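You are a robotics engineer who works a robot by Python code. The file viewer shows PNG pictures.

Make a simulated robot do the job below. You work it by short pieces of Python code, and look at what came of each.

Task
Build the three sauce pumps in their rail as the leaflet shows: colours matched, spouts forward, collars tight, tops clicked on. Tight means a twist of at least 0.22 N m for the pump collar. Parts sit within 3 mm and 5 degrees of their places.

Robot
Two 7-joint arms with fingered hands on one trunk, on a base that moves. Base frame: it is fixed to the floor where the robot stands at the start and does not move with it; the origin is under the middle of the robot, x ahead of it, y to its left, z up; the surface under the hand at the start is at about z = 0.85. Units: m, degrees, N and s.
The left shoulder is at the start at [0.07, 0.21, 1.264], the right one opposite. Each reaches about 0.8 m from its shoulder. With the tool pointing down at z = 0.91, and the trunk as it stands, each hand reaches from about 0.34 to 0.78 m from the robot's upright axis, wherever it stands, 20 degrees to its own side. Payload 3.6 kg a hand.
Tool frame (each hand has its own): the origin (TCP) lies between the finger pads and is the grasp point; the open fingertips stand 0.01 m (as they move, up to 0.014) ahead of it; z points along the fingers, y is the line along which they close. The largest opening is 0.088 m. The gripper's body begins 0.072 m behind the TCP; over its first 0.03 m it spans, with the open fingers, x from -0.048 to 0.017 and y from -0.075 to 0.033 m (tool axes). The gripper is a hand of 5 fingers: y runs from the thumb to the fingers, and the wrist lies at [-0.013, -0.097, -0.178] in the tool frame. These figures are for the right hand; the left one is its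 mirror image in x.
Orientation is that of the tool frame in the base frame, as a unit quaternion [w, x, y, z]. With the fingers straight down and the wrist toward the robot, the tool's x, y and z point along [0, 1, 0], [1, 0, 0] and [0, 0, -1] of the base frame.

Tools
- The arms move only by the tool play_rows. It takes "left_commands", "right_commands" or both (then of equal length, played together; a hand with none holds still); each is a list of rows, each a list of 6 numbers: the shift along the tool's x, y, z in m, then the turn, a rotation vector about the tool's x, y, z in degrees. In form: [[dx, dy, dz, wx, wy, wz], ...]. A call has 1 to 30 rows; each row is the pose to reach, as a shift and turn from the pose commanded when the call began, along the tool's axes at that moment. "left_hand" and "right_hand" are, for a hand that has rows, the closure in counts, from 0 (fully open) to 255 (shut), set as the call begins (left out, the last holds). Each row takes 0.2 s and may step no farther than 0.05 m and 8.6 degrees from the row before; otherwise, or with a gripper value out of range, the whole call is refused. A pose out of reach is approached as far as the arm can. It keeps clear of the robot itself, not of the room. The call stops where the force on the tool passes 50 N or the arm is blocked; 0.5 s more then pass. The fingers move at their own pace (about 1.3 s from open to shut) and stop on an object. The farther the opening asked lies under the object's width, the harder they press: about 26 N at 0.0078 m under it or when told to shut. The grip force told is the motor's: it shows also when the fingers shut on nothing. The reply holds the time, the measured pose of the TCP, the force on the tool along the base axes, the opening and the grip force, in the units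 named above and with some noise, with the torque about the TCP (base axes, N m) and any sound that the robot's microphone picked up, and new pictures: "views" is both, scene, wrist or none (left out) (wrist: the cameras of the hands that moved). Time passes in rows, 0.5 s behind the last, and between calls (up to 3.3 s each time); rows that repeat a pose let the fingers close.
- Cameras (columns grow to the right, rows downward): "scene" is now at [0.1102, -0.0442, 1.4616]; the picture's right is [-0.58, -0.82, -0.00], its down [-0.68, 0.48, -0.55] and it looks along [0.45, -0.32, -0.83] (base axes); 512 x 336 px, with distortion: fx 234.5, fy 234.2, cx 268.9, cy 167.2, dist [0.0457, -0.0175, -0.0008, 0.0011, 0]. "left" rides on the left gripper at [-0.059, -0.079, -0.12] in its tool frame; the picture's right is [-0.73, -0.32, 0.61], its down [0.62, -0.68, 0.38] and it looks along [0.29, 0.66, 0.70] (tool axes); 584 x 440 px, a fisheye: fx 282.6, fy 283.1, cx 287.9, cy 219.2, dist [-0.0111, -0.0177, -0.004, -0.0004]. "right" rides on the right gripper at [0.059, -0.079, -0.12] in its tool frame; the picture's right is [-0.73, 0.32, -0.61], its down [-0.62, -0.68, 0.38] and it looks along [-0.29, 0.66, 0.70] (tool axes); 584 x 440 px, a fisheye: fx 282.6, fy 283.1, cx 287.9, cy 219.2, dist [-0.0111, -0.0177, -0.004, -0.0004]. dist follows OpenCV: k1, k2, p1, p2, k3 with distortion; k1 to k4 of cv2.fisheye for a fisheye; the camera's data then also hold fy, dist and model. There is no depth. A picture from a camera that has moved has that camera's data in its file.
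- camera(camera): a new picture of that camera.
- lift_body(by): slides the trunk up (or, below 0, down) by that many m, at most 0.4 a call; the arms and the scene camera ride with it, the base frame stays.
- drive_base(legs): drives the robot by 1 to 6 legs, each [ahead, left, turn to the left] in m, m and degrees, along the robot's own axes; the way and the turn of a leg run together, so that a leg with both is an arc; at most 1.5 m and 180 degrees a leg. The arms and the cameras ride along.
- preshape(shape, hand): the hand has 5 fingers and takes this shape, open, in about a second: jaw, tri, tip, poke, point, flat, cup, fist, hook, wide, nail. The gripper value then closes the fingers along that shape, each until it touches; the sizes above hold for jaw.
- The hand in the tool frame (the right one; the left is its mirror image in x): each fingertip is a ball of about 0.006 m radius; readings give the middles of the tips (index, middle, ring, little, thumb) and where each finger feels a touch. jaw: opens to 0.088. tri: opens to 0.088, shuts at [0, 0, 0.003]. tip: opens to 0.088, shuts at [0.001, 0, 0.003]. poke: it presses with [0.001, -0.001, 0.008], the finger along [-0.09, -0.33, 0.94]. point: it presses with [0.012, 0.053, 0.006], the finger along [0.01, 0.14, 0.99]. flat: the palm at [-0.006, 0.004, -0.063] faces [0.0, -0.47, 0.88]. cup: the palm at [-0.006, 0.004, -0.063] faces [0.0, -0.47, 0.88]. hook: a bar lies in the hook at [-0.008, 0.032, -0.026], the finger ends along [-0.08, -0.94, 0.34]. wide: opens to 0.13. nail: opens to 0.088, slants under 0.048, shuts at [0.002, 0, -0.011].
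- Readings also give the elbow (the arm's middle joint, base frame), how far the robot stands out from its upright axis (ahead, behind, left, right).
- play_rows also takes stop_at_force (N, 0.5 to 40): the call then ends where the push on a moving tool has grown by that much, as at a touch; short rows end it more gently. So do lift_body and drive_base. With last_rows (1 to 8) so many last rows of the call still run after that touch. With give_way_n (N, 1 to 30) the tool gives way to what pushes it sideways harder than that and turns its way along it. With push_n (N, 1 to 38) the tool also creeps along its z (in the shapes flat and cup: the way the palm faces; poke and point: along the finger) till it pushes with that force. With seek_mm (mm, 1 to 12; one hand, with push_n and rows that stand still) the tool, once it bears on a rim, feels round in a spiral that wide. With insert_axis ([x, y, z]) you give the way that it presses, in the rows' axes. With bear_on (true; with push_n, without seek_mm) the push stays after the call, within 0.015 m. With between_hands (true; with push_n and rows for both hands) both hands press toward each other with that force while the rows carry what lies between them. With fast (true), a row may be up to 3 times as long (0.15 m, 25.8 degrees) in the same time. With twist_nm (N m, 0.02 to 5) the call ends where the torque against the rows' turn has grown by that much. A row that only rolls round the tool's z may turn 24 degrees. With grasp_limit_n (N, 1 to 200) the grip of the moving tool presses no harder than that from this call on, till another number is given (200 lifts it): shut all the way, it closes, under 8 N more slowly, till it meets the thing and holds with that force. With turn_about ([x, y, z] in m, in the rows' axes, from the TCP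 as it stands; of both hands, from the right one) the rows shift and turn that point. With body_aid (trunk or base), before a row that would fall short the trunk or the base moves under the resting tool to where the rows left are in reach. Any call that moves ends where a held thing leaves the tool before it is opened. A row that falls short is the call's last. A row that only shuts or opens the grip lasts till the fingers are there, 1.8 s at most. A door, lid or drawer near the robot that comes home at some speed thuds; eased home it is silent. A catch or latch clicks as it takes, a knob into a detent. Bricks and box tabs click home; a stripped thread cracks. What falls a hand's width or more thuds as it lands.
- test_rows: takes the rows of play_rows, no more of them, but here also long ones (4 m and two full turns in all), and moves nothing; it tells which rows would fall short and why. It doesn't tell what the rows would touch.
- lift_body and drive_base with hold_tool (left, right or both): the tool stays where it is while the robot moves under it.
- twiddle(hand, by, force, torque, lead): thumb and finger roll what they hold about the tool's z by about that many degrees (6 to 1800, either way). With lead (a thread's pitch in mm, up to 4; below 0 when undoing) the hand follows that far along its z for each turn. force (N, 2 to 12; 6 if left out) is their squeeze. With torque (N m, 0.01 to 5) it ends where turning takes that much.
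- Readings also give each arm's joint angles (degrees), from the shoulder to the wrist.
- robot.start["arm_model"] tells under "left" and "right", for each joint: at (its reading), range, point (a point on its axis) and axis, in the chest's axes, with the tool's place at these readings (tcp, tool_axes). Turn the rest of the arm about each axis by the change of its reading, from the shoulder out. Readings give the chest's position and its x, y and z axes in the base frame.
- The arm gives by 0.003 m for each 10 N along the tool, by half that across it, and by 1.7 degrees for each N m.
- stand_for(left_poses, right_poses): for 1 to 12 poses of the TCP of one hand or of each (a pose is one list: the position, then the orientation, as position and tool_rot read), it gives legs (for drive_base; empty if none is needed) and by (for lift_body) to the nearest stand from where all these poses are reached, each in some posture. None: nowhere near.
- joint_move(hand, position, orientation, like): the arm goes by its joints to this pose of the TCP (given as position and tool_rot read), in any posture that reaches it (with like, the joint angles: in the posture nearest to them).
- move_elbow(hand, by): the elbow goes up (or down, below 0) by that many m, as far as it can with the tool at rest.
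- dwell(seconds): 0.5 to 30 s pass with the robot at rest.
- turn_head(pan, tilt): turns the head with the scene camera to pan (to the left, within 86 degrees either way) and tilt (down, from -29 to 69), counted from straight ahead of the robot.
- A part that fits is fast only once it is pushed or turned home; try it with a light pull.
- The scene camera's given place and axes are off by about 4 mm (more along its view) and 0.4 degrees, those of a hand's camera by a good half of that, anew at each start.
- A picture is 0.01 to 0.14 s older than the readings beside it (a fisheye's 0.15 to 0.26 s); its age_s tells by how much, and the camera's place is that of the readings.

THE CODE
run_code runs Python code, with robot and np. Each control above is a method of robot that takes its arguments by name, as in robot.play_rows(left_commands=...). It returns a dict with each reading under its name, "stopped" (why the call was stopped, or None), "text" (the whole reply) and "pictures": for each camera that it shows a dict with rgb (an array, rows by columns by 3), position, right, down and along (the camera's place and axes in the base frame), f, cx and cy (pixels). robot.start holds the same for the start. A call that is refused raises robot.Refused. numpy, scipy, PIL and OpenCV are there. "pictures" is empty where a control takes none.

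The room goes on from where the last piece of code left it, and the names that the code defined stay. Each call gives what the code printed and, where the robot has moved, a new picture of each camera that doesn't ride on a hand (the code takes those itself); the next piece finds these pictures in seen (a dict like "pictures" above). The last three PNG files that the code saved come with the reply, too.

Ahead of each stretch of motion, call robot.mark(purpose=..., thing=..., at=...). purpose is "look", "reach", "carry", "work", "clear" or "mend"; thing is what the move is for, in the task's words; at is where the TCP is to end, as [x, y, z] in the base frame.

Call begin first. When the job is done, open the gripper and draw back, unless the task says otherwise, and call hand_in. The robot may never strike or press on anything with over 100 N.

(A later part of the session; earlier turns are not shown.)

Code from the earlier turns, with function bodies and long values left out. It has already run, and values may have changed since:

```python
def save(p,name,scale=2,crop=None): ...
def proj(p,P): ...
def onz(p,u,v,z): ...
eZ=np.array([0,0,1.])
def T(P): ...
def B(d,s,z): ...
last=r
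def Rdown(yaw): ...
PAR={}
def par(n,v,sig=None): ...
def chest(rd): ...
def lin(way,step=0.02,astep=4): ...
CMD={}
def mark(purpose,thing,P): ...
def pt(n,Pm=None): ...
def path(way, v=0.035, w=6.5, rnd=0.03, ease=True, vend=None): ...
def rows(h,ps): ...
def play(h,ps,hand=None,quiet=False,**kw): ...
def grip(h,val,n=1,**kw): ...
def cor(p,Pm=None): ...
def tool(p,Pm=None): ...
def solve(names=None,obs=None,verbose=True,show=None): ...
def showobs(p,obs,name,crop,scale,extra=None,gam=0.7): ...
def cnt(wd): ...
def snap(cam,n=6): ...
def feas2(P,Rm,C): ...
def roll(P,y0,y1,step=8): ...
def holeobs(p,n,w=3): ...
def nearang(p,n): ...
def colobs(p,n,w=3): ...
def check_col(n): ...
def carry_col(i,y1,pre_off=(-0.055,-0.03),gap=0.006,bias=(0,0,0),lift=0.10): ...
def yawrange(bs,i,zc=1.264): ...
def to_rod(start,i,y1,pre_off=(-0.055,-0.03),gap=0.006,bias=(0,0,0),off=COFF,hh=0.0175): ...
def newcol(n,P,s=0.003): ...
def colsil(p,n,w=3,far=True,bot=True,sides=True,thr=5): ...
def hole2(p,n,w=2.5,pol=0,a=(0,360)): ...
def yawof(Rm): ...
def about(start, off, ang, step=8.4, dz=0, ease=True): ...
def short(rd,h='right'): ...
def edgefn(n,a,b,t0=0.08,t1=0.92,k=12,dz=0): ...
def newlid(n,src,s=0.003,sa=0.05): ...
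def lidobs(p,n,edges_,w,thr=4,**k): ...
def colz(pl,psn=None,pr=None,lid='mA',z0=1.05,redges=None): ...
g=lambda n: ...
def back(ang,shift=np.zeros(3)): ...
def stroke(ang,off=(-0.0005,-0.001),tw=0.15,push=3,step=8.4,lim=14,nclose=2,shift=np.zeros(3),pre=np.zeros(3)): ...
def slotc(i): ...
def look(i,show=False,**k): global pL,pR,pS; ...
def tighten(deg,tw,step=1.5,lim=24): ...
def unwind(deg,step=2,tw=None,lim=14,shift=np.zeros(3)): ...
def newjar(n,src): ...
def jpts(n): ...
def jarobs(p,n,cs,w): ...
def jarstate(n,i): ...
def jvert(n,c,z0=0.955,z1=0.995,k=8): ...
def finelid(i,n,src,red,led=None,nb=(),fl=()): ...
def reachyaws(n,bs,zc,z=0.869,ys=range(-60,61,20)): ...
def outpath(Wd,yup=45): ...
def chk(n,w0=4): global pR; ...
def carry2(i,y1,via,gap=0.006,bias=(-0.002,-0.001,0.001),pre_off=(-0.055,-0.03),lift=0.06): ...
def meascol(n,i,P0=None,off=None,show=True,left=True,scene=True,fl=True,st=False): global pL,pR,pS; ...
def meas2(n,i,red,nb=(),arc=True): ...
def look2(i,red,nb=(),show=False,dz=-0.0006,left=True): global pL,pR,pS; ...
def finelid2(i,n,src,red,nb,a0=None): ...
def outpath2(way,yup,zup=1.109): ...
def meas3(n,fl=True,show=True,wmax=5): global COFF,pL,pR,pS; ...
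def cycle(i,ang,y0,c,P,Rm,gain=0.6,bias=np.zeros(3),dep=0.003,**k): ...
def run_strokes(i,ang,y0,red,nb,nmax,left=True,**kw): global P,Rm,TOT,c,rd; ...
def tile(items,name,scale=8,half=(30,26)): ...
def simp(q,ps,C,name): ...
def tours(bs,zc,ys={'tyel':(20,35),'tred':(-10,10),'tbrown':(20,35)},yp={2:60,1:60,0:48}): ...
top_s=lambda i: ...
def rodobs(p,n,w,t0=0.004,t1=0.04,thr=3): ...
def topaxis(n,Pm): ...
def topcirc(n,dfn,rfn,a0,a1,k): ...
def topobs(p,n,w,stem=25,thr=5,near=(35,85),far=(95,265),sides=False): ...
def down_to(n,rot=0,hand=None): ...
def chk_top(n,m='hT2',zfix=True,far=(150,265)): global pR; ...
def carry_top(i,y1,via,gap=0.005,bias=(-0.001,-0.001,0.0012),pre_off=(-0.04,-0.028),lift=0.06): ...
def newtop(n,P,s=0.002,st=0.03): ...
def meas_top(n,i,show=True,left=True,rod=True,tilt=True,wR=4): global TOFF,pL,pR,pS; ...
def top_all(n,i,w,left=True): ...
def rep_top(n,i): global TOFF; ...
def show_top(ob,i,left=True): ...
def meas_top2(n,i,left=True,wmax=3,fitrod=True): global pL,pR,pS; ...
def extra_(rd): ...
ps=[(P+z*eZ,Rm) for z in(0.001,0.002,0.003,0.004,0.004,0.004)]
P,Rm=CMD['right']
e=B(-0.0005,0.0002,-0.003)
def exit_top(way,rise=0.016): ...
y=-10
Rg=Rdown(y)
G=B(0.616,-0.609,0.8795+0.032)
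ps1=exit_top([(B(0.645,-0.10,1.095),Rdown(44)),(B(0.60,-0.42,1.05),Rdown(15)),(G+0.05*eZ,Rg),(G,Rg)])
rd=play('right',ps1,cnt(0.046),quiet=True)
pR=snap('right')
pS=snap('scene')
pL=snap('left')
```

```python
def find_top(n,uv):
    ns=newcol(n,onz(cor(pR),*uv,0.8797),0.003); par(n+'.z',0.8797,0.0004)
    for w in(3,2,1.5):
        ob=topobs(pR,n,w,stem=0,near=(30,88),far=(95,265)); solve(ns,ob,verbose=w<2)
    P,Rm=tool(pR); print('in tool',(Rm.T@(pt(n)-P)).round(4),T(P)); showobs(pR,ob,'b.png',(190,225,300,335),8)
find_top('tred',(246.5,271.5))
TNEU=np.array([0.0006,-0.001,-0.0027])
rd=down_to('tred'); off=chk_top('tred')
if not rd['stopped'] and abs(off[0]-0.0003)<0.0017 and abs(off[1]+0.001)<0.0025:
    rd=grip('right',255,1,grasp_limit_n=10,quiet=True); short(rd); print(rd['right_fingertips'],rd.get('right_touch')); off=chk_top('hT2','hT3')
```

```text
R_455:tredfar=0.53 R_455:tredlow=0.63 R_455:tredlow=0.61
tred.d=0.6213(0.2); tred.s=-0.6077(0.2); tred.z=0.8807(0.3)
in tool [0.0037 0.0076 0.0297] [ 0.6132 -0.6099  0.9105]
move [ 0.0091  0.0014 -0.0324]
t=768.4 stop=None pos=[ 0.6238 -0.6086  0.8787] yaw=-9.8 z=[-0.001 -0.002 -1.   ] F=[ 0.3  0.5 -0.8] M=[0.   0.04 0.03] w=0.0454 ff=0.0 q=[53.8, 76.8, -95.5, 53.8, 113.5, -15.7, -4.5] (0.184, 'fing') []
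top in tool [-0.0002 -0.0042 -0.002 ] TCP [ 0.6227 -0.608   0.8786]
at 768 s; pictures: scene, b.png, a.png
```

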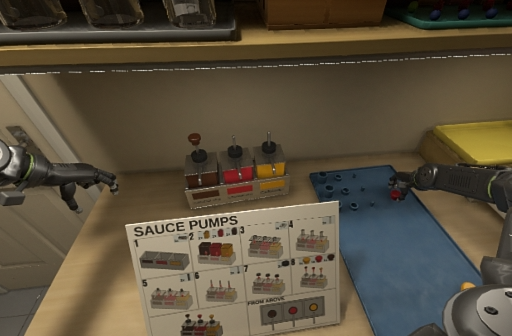

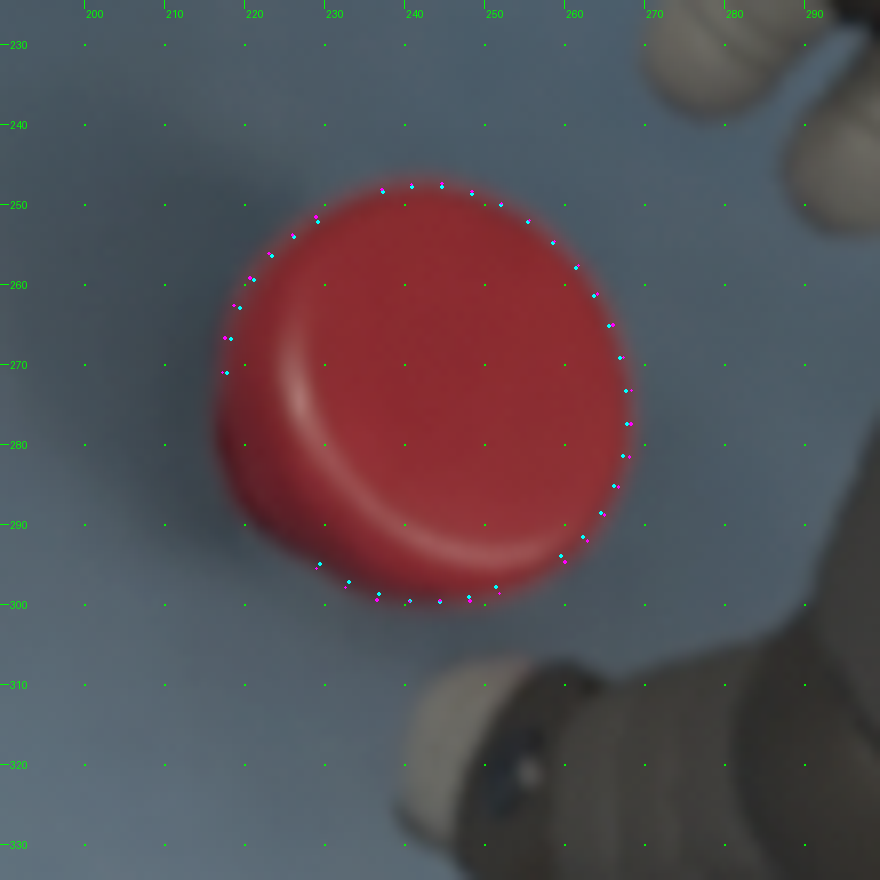

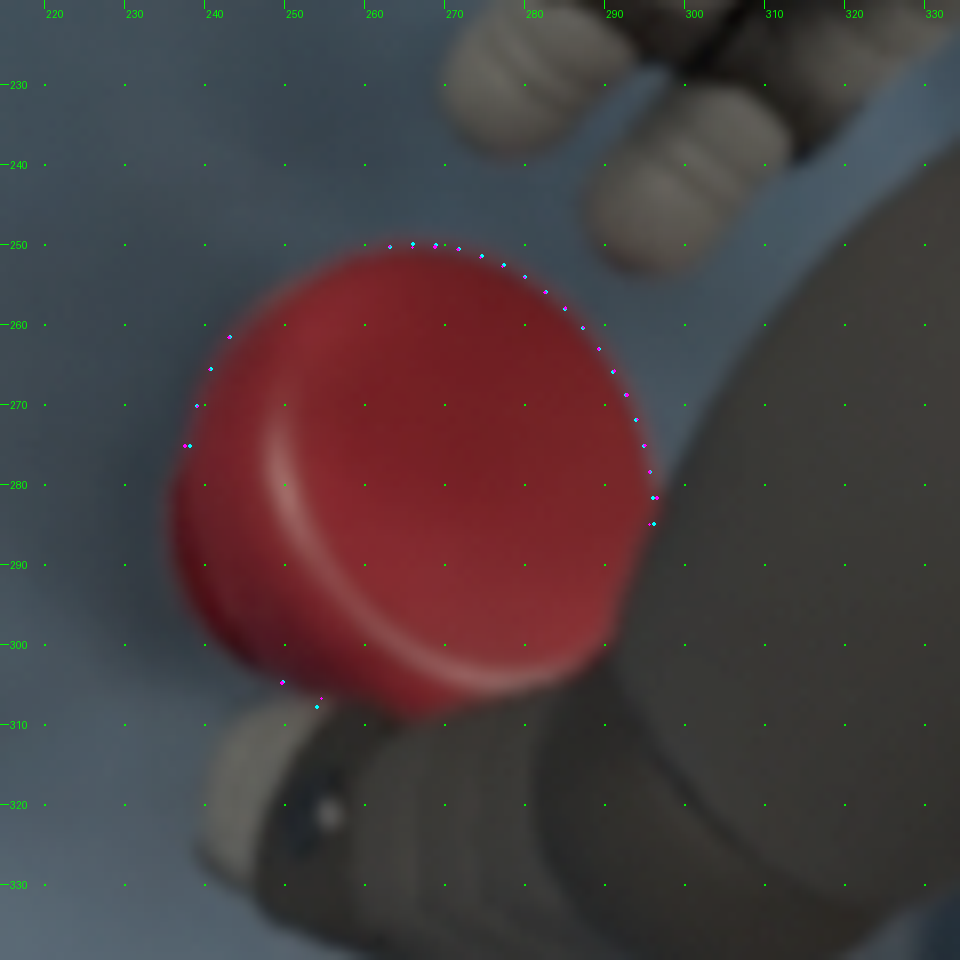

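```python
P,Rm=CMD['right']; e=Rm@np.array([-0.0006,-0.0028,0.0016])
rd=play('right',[(P+e,Rm)],quiet=True); short(rd); PAR['hT2.z']=0.8797; off=chk_top('hT2','hT3')
if abs(off[0]-0.0003)<0.0017 and abs(off[1]+0.001)<0.002:
    rd=grip('right',255,1,grasp_limit_n=10,quiet=True); short(rd); print(rd['right_fingertips'],rd.get('right_touch')); off=chk_top('hT3','hT2')
```

```text
t=769.0 stop=None pos=[ 0.6209 -0.609   0.8764] yaw=-9.9 z=[-0.001 -0.002 -1.   ] F=[-0.2  0.3  0.6] M=[-0.01  0.02 -0.01] w=0.0454 ff=0.2 q=[53.3, 77.2, -95.5, 54.3, 113.6, -15.2, -4.4] (0.187, 'fing') []
top in tool [-0.0006 -0.0011 -0.0045] TCP [ 0.6205 -0.6084  0.876 ]
t=770.4 stop=None pos=[ 0.6208 -0.6089  0.8769] yaw=-9.9 z=[-0.001 -0.002 -1.   ] F=[ 0.7 -0.6  0.2] M=[-0.02  0.    0.01] w=0.0282 ff=7.4 q=[53.3, 77.2, -95.5, 54.3, 113.7, -15.2, -4.5] (0.187, 'fing') []
[[0.0066, 0.0194, 0.0034], [-0.0079, 0.0204, 0.0029], [-0.0217, -0.0056, -0.0496], [-0.0305, -0.0069, -0.0543], [0.0006, -0.0217, 0.0034]] [[0.0063, 0.0162, 0.0045], [-0.0065, 0.0164, 0.0045], None, None, [-0.0002, -0.0172, 0.0027]]
top in tool [-0.0004 -0.0015 -0.0043] TCP [ 0.6204 -0.6084  0.8765]
at 770 s; pictures: scene, a.png
```

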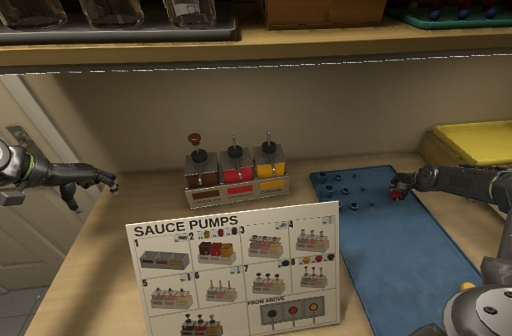

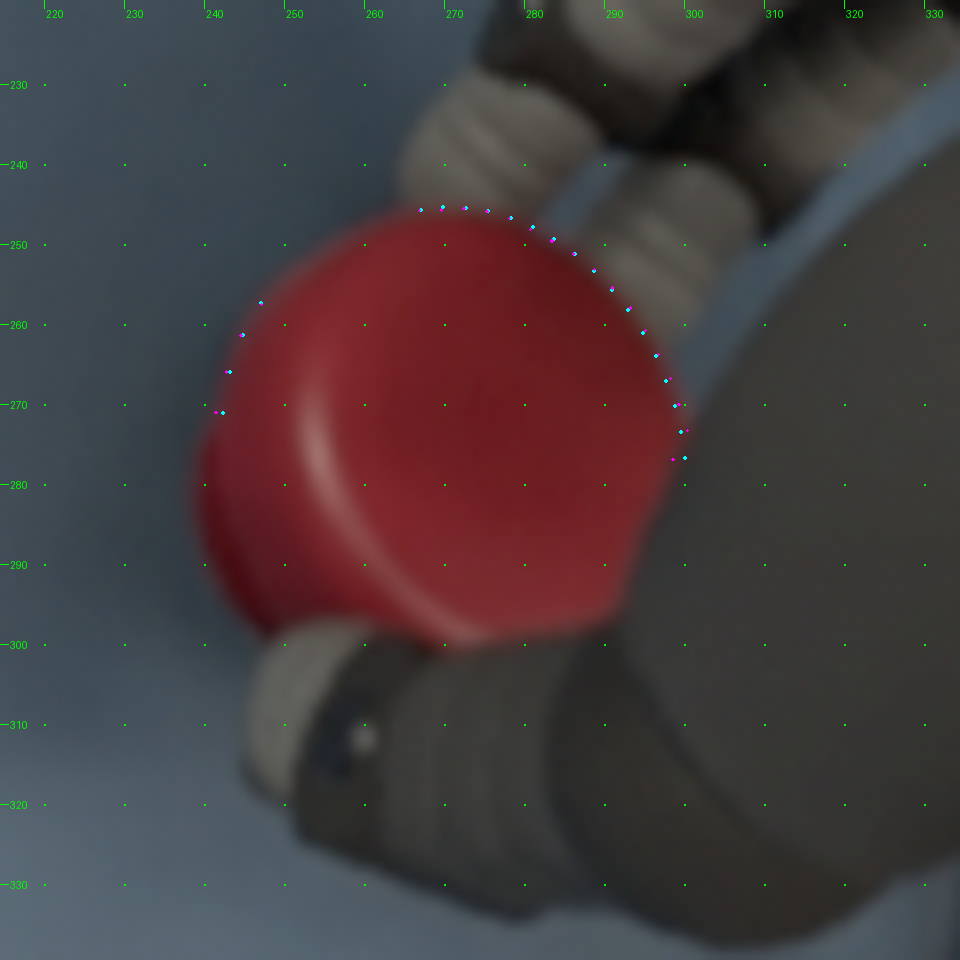

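```python
TOFF=np.array([-0.0015,-0.001,-0.002])
ps=carry_top(1,58,[(0.61,-0.42,1.05,25),(0.655,-0.19,1.095,54)],gap=0.0055,bias=(-0.0005,-0.001,0.0008))
simp(np.array(last['right_joint angles']),ps+lin([ps[-1],(ps[-1][0]-0.02*eZ,ps[-1][1])]),chest(last),'carry')
t_=robot.test_rows(right_commands=rows('right',ps+[(ps[-1][0]-0.02*eZ,ps[-1][1])]))['text']; print(t_[:60])
if t_.startswith('every'):
    mark('carry','red top to the strawberry pump',pt('u1')+0.013*eZ)
    rd=play('right',ps,quiet=True); short(rd); print(rd.get('right_touch'))
    meas_top2('tr',1,wmax=5)
```

```text
carry 26 err 0.0 end [ 86.  29. -81.  47.  98. -59. -26.] margin [ 83.  52.  50.  45.  49.  20. 146.] min|q6| 16.0 maxstep 10.0 {'shelf': (0.019, 'wrist'), 'leaf': (0.093, 'cam'), 'wall': (0.079, 'fing')}
every row is in reach
right fingertips at the last pose, as 
t=776.5 stop=None pos=[ 0.7299 -0.072   1.1188] yaw=58.0 z=[-0.004 -0.002 -1.   ] F=[-0.1 -0.3 -0.7] M=[-0.01  0.02  0.  ] w=0.0275 ff=10.1 q=[87.1, 30.6, -79.9, 50.4, 96.5, -60.6, -23.8] (0.018, 'wrist') []
[[0.0054, 0.0143, 0.0037], [-0.0063, 0.0157, 0.0046], None, None, [0.0, -0.0169, 0.0029]]
top [ 0.7314 -0.0697  1.1199] tilt [ 0.4 -0.3] stem end - rod tip [-0.0009  0.0002  0.0034] in tool [-0.0005 -0.0006 -0.002 ] TCP [ 0.7313 -0.0689  1.1179] rod [ 0.7325 -0.07    1.0917] [-0.2 -0.5]
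at 776 s; pictures: scene, a.png, b.png, c.png
```

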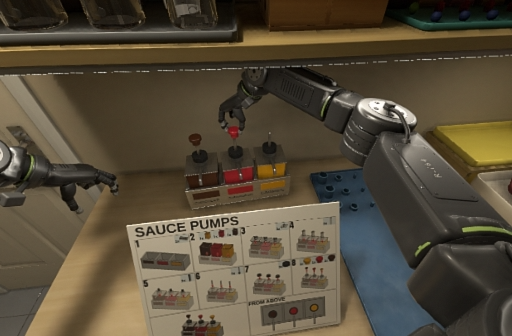

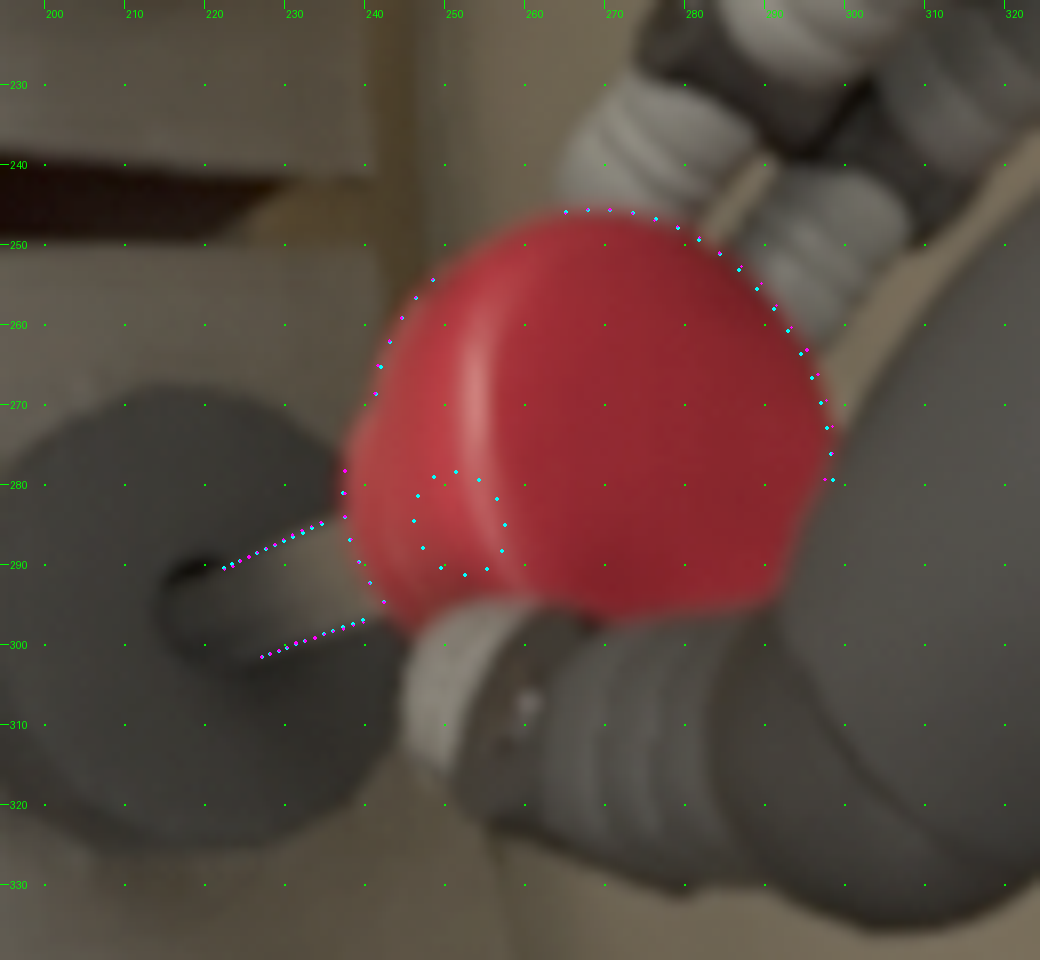

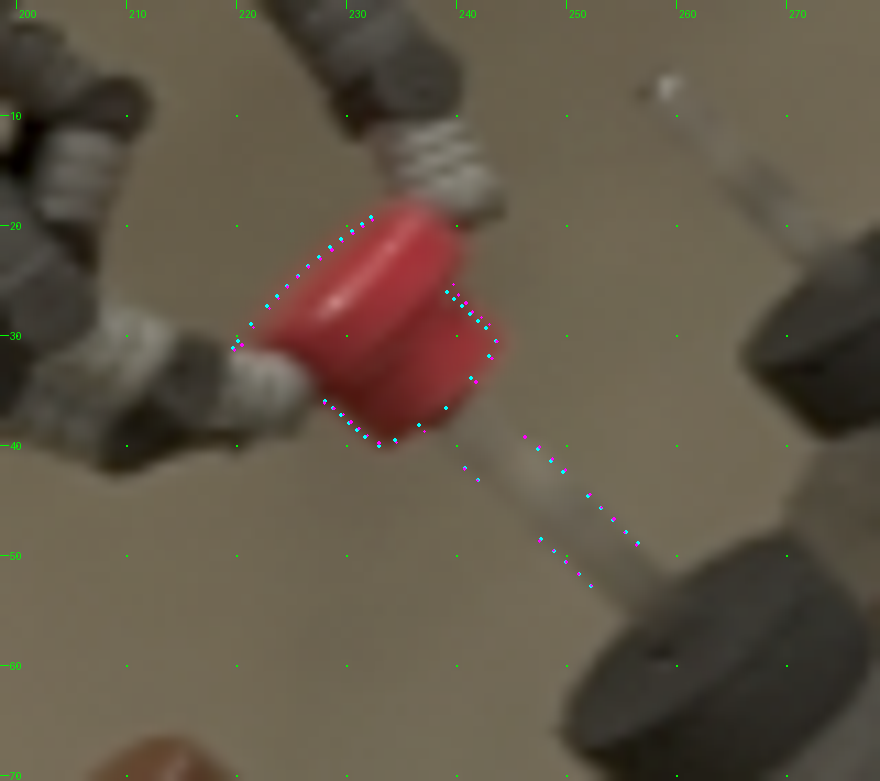

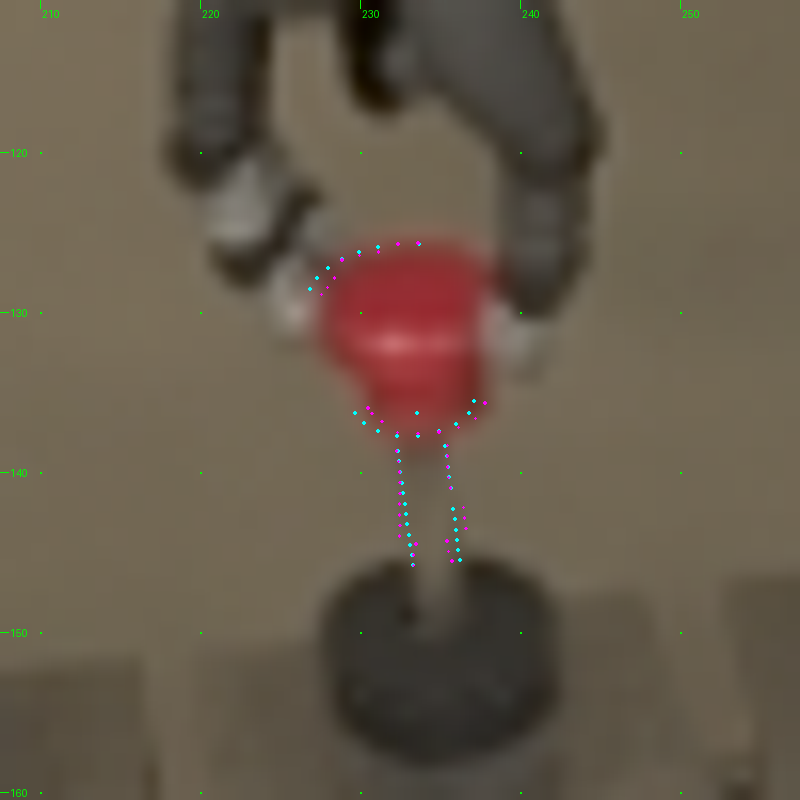

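```python
P,Rm=CMD['right']; e=B(0.001,0.0002,0)
ps=[(P+e-z*eZ,Rm) for z in(0.0008,0.0025,0.004,0.0055,0.0075,0.0095)]
rd=play('right',ps,stop_at_force=3,quiet=True); short(rd); print(extra_(rd))
meas_top2('tr',1)
```

```text
t=778.2 stop=None pos=[ 0.7299 -0.0701  1.1083] yaw=58.0 z=[-0.004 -0.004 -1.   ] F=[ 0.2 -0.  -0.8] M=[-0.04 -0.02  0.05] w=0.027 ff=6.9 q=[86.0, 30.1, -79.7, 49.6, 96.3, -59.8, -24.4] (0.029, 'wrist') []
[]
top [ 0.7323 -0.07    1.1092] tilt [ 1.  -0.1] stem end - rod tip [ 0.0003 -0.0002 -0.0073] in tool [-0.0004 -0.0007 -0.0019] TCP [ 0.7323 -0.0692  1.1073] rod [ 0.7323 -0.0698  1.0917] [ 0.  -0.7]
at 778 s; pictures: scene, a.png, b.png, c.png
```

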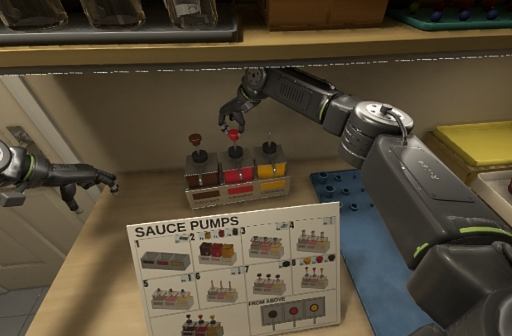

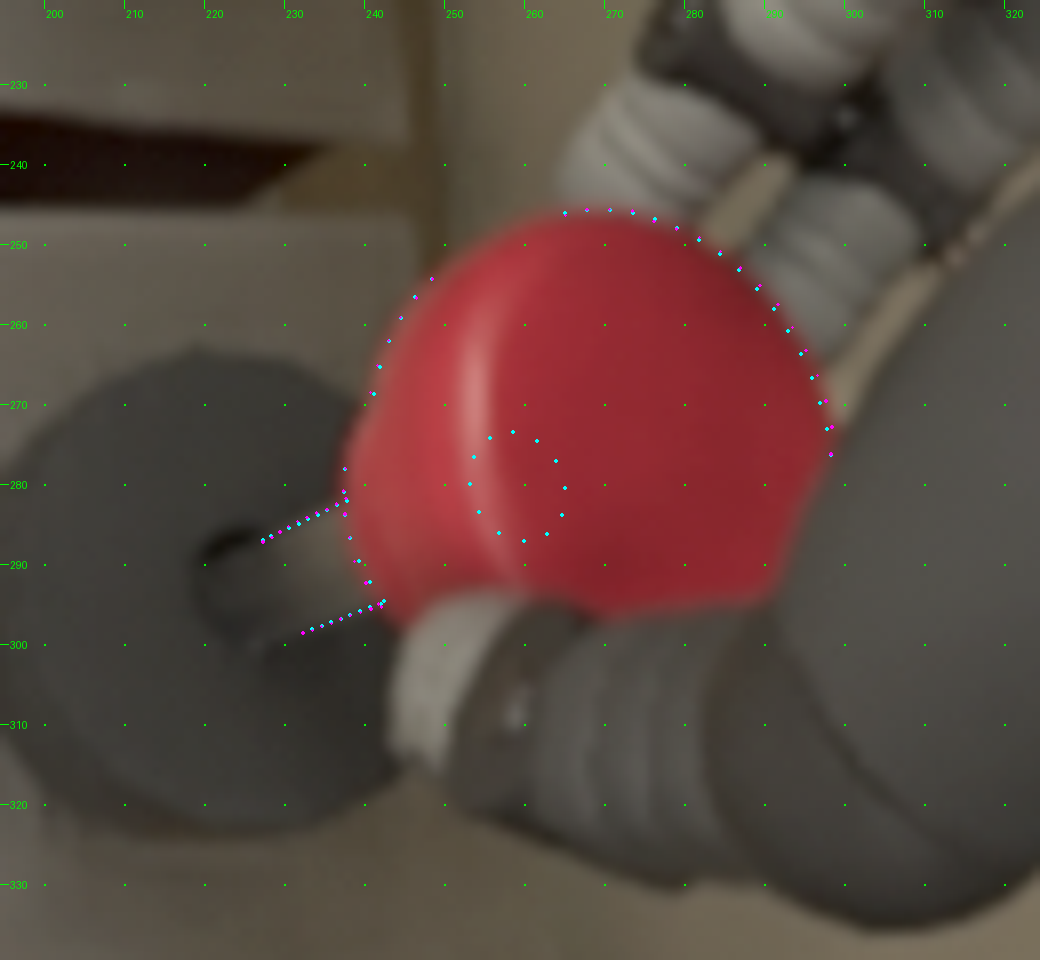

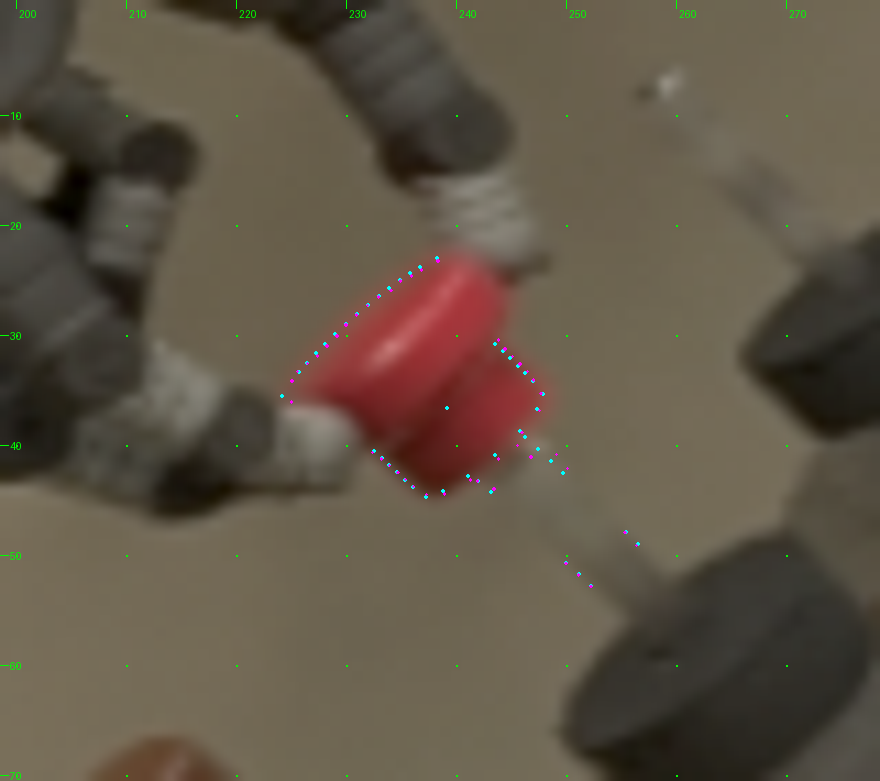

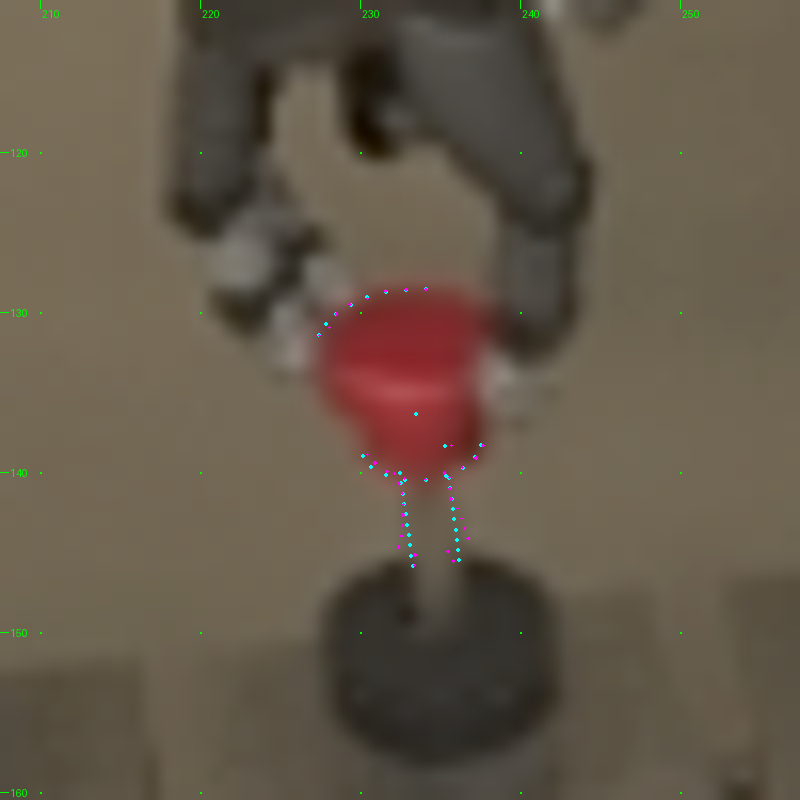

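```python
def press_top(name,e):
    mark('work','press the %s top onto its rod'%name,CMD['right'][0]-0.003*eZ)
    P,Rm=CMD['right']
    ps=[(P+e*min(1,k/2)-0.002*k*eZ,Rm) for k in range(1,9)]
    rd=play('right',ps,255,stop_at_force=13,grasp_limit_n=16,quiet=True); short(rd); print(rd.get('right_touch'),extra_(rd)); return rd
def pull_top(name):
    mark('work','try the %s top with a light pull'%name,CMD['right'][0]+0.004*eZ)
    P,Rm=CMD['right']; ps=[(P+z*eZ,Rm) for z in(0.0015,0.003,0.0045,0.0045,0.0045,0.0045)]
    rd=play('right',ps,stop_at_force=8,quiet=True); short(rd); print(rd.get('right_mean force'),extra_(rd)); return rd
rd=press_top('red',B(0.0002,0.0005,0)); meas_top2('tr',1,fitrod=False)
if any('snap' in l for l in extra_(rd)):
    rd=pull_top('red'); meas_top2('tr',1,fitrod=False)
```

```text
t=780.1 stop=stopped in row 7 (right hand): the force on the tool changed by as much as was asked; the  pos=[ 0.7334 -0.0681  1.1061] yaw=57.9 z=[ 0.     0.002 -1.   ] F=[-1.4 -0.4  3.6] M=[-0.01 -0.    0.03] w=0.0259 ff=16.4 q=[85.5, 29.7, -79.1, 48.9, 96.0, -59.4, -24.8] (0.032, 'wrist') ['heard: snap']
[[0.0063, 0.0153, 0.0039], [-0.006, 0.0157, 0.004], None, None, [-0.0004, -0.0178, 0.0028]] ['heard: snap', "stopped in row 7 (right hand): the force on the tool changed by as much as was asked; the commanded pose now lies on the row's line, as far along as the tool got"]
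top [ 0.733  -0.0688  1.1071] tilt [ 1.  -0.3] stem end - rod tip [ 0.0011  0.0008 -0.0094] in tool [-0.0004 -0.0004 -0.0019] TCP [ 0.7329 -0.0682  1.1052] rod [ 0.7323 -0.0698  1.0917] [ 0.  -0.7]
t=781.5 stop=None pos=[ 0.7306 -0.0709  1.1093] yaw=57.9 z=[ 0.     0.002 -1.   ] F=[-0.3 -0.9 -0.2] M=[-0.03  0.01 -0.02] w=0.0254 ff=11.4 q=[85.6, 30.4, -79.1, 50.2, 95.8, -59.5, -24.2] (0.03, 'wrist') []
[-0.16, -0.28, -0.69] []
top [ 0.7325 -0.0697  1.1084] tilt [ 0.6 -0.3] stem end - rod tip [ 0.0004 -0.0001 -0.0081] in tool [-0.0006 -0.0004 -0.0016] TCP [ 0.7321 -0.0691  1.1068] rod [ 0.7323 -0.0698  1.0917] [ 0.  -0.7]
at 782 s; pictures: scene, a.png, b.png, c.png
```

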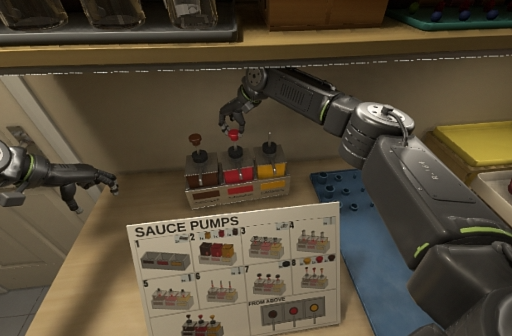

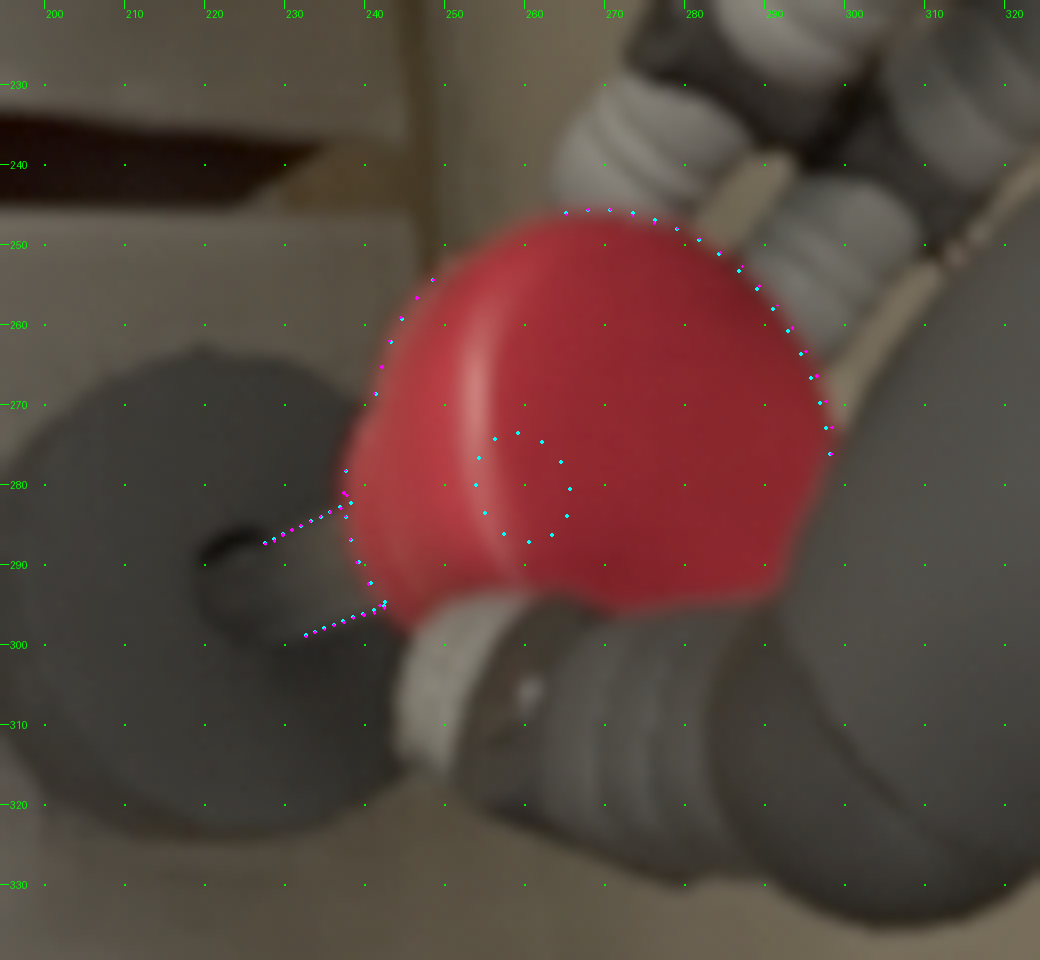

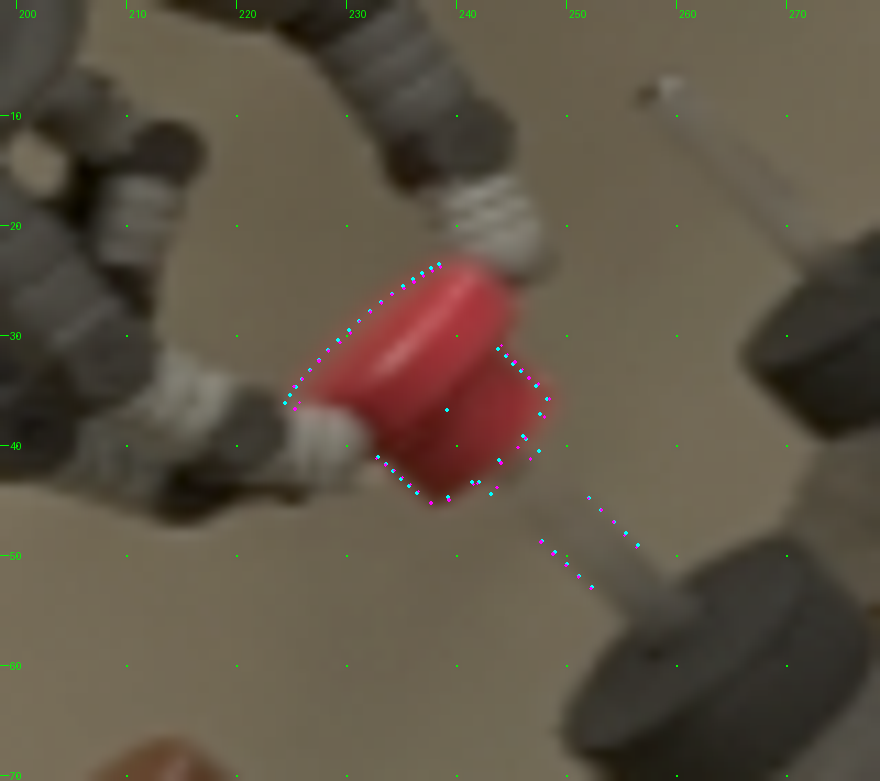

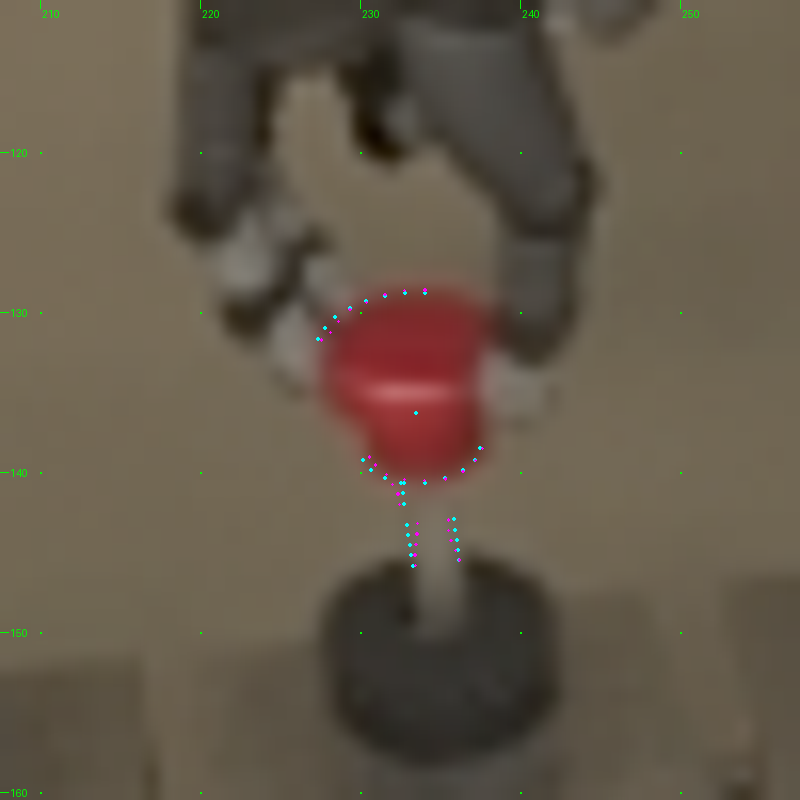

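```python
P,Rm=CMD['right']; e=B(0.0002,0.0004,-0.0022)
rd=play('right',[(P+e,Rm)],quiet=True); short(rd)
y=20; Rg=Rdown(y); G=pt('tyel').copy(); G[2]=0.8795+0.032
ps1=exit_top([(B(0.655,-0.19,1.10),Rdown(52)),(B(0.56,-0.43,1.06),Rdown(33)),(G+0.05*eZ,Rg),(G,Rg)])
simp(np.array(last['right_joint angles']),ps1+[(G-0.035*eZ,Rg)],chest(last),'out'); t_=robot.test_rows(right_commands=rows('right',ps1[1::2]+[(G-0.035*eZ,Rg)]))['text']; print(t_[:200])
if t_.startswith('every'):
    mark('reach','yellow pump top',G-0.035*eZ)
    rd=play('right',ps1,cnt(0.046),quiet=True); short(rd); print(extra_(rd))
    pR=snap('right'); pS=snap('scene'); pL=snap('left'); save(pR,'a.png',6,(180,220,330,350)); save(pL,'c.png',5,(170,0,370,180)); print(proj(cor(pR),pt('tyel')))
```

```text
t=782.2 stop=None pos=[ 0.7313 -0.0702  1.1068] yaw=57.9 z=[ 0.     0.002 -1.   ] F=[ 0.6 -0.4  1.2] M=[-0.03 -0.03 -0.01] w=0.0257 ff=11.0 q=[85.4, 30.1, -79.0, 49.7, 95.8, -59.5, -24.5] (0.031, 'wrist') []
out 30 err 0.0 end [ 103.  138. -133.   90.  124.  -36.  -75.] margin [67.  7. 14. 34. 40. 20. 97.] min|q6| 31.0 maxstep 11.0 {'shelf': (0.018, 'wrist'), 'leaf': (0.088, 'cam'), 'wall': (0.077, 'fing')}
every row is in reach
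right fingertips at the last pose, as now bent (base frame): [[0.056, -0.686, 0.873], [0.055, -0.703, 0.873], [0.032, -0.714, 0.932], [0.031, -0.724, 0.936], [0.015, -0.691, 0.87
t=789.6 stop=None pos=[ 0.302  -0.625   0.9121] yaw=20.4 z=[ 0.005 -0.004 -1.   ] F=[ 0.5 -0.1 -0.4] M=[0.03 0.01 0.  ] w=0.0464 ff=0.1 q=[98.3, 139.7, -126.5, 94.4, 121.2, -38.2, -71.3] (0.296, 'upper') []
[]
[[245.1553 276.7197]]
at 790 s; pictures: scene, a.png, c.png
```

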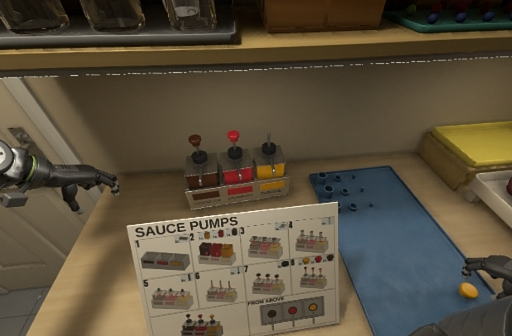

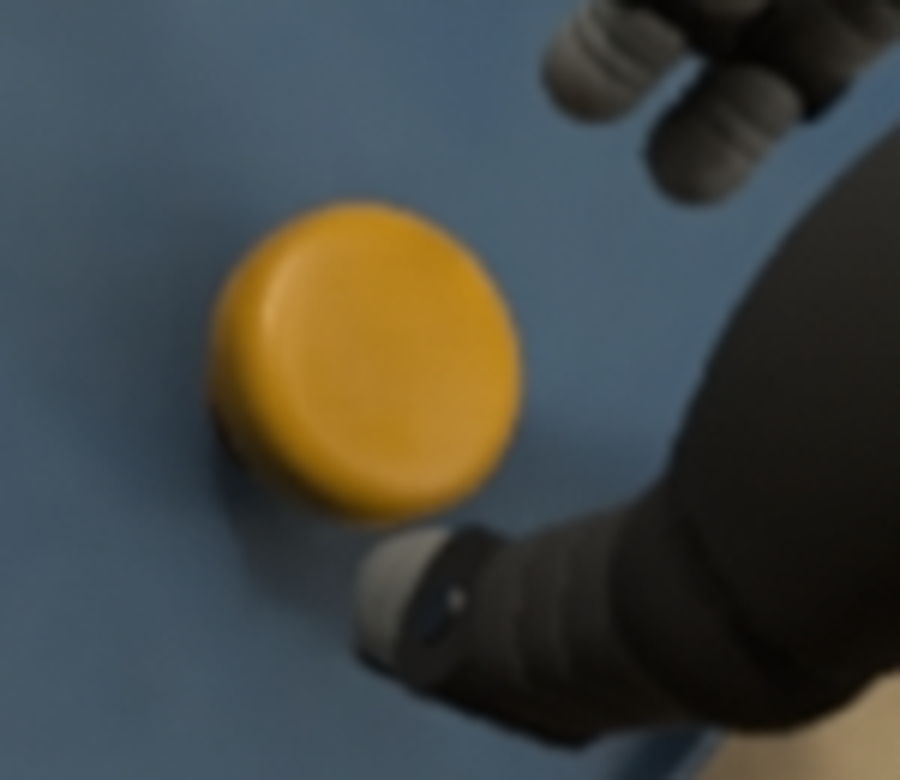

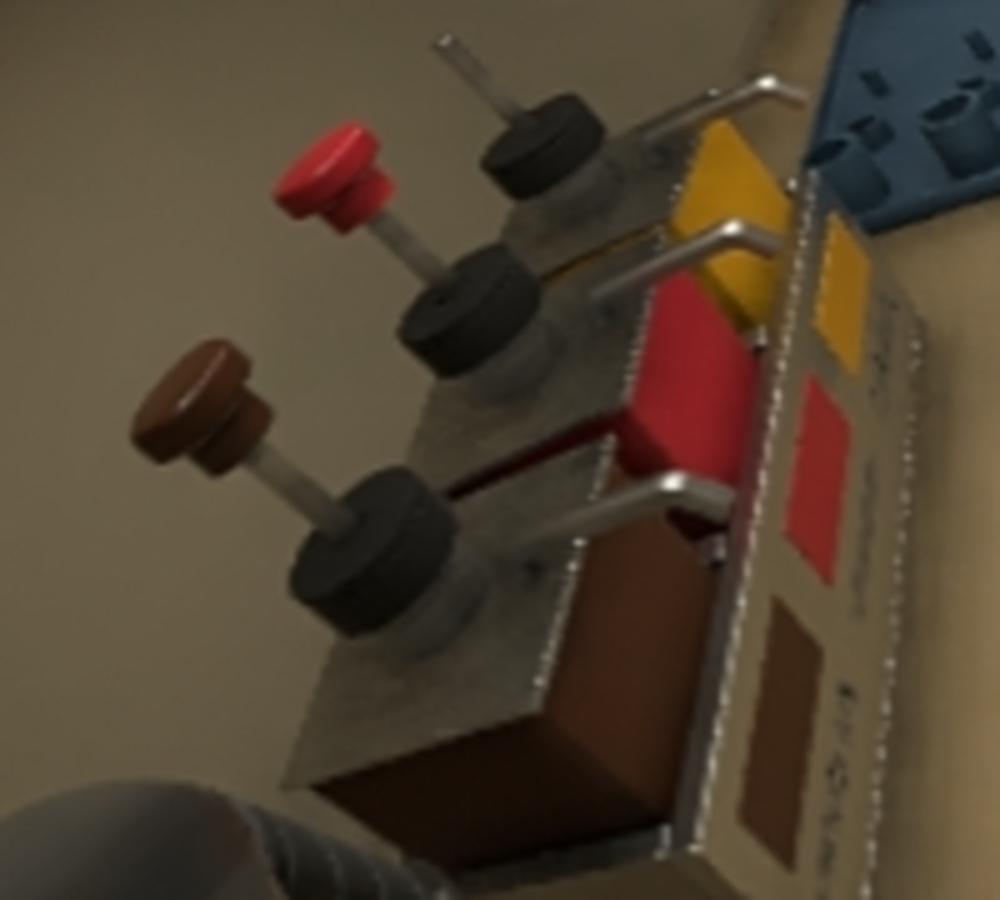

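```python
def find_top(n,uv):
    ns=newcol(n,onz(cor(pR),*uv,0.8797),0.003); par(n+'.z',0.8797,0.0001)
    for w in(3,2,1.5):
        ob=topobs(pR,n,w,stem=0,near=(30,88),far=(95,265)); solve(ns,ob,verbose=w<2)
    P,Rm=tool(pR); print('in tool',(Rm.T@(pt(n)-P)).round(4),T(P)); showobs(pR,ob,'b.png',(190,225,300,335),8)
find_top('tyel',(244.5,278))
TNEU=np.array([0.0004,-0.0004,-0.0033])
rd=down_to('tyel'); off=chk_top('tyel')
if not rd['stopped'] and abs(off[0]-0.0003)<0.0017 and abs(off[1]+0.001)<0.0022:
    rd=grip('right',255,1,grasp_limit_n=10,quiet=True); short(rd); print(rd['right_fingertips'],rd.get('right_touch')); off=chk_top('hT2','hT3')
```

```text
R_473:tyelfar=0.47 R_473:tyellow=0.98 R_473:tyellow=0.60
tyel.d=0.3043(0.2); tyel.s=-0.6205(0.1); tyel.z=0.8797(0.1)
in tool [0.0024 0.0042 0.032 ] [ 0.3011 -0.6241  0.9118]
move [ 0.0038  0.0034 -0.0353]
t=792.1 stop=None pos=[ 0.3079 -0.6211  0.8773] yaw=20.6 z=[ 0.003 -0.008 -1.   ] F=[ 0.1 -1.   0.6] M=[ 0.    0.   -0.03] w=0.0464 ff=0.0 q=[104.5, 138.3, -132.9, 90.1, 120.3, -36.3, -73.6] (0.295, 'upper') []
top in tool [ 0.0017 -0.002  -0.004 ] TCP [ 0.3071 -0.6205  0.8768]
t=793.7 stop=None pos=[ 0.308  -0.6209  0.8774] yaw=20.6 z=[ 0.003 -0.008 -1.   ] F=[ 0.7 -0.6 -0.3] M=[ 0.02 -0.   -0.02] w=0.0291 ff=6.3 q=[104.4, 138.3, -132.9, 90.2, 120.3, -36.3, -73.5] (0.295, 'upper') []
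[[0.0082, 0.0207, 0.0033], [-0.0076, 0.0188, 0.0033], [-0.0211, -0.0057, -0.0511], [-0.0301, -0.0072, -0.0556], [0.0003, -0.0223, 0.0019]] [[0.0071, 0.0158, 0.0033], [-0.0062, 0.0148, 0.0042], None, None, [0.0007, -0.0186, 0.0035]]
top in tool [ 0.002  -0.0017 -0.0051] TCP [ 0.3072 -0.6204  0.8769]
at 794 s; pictures: scene, b.png, a.png
```

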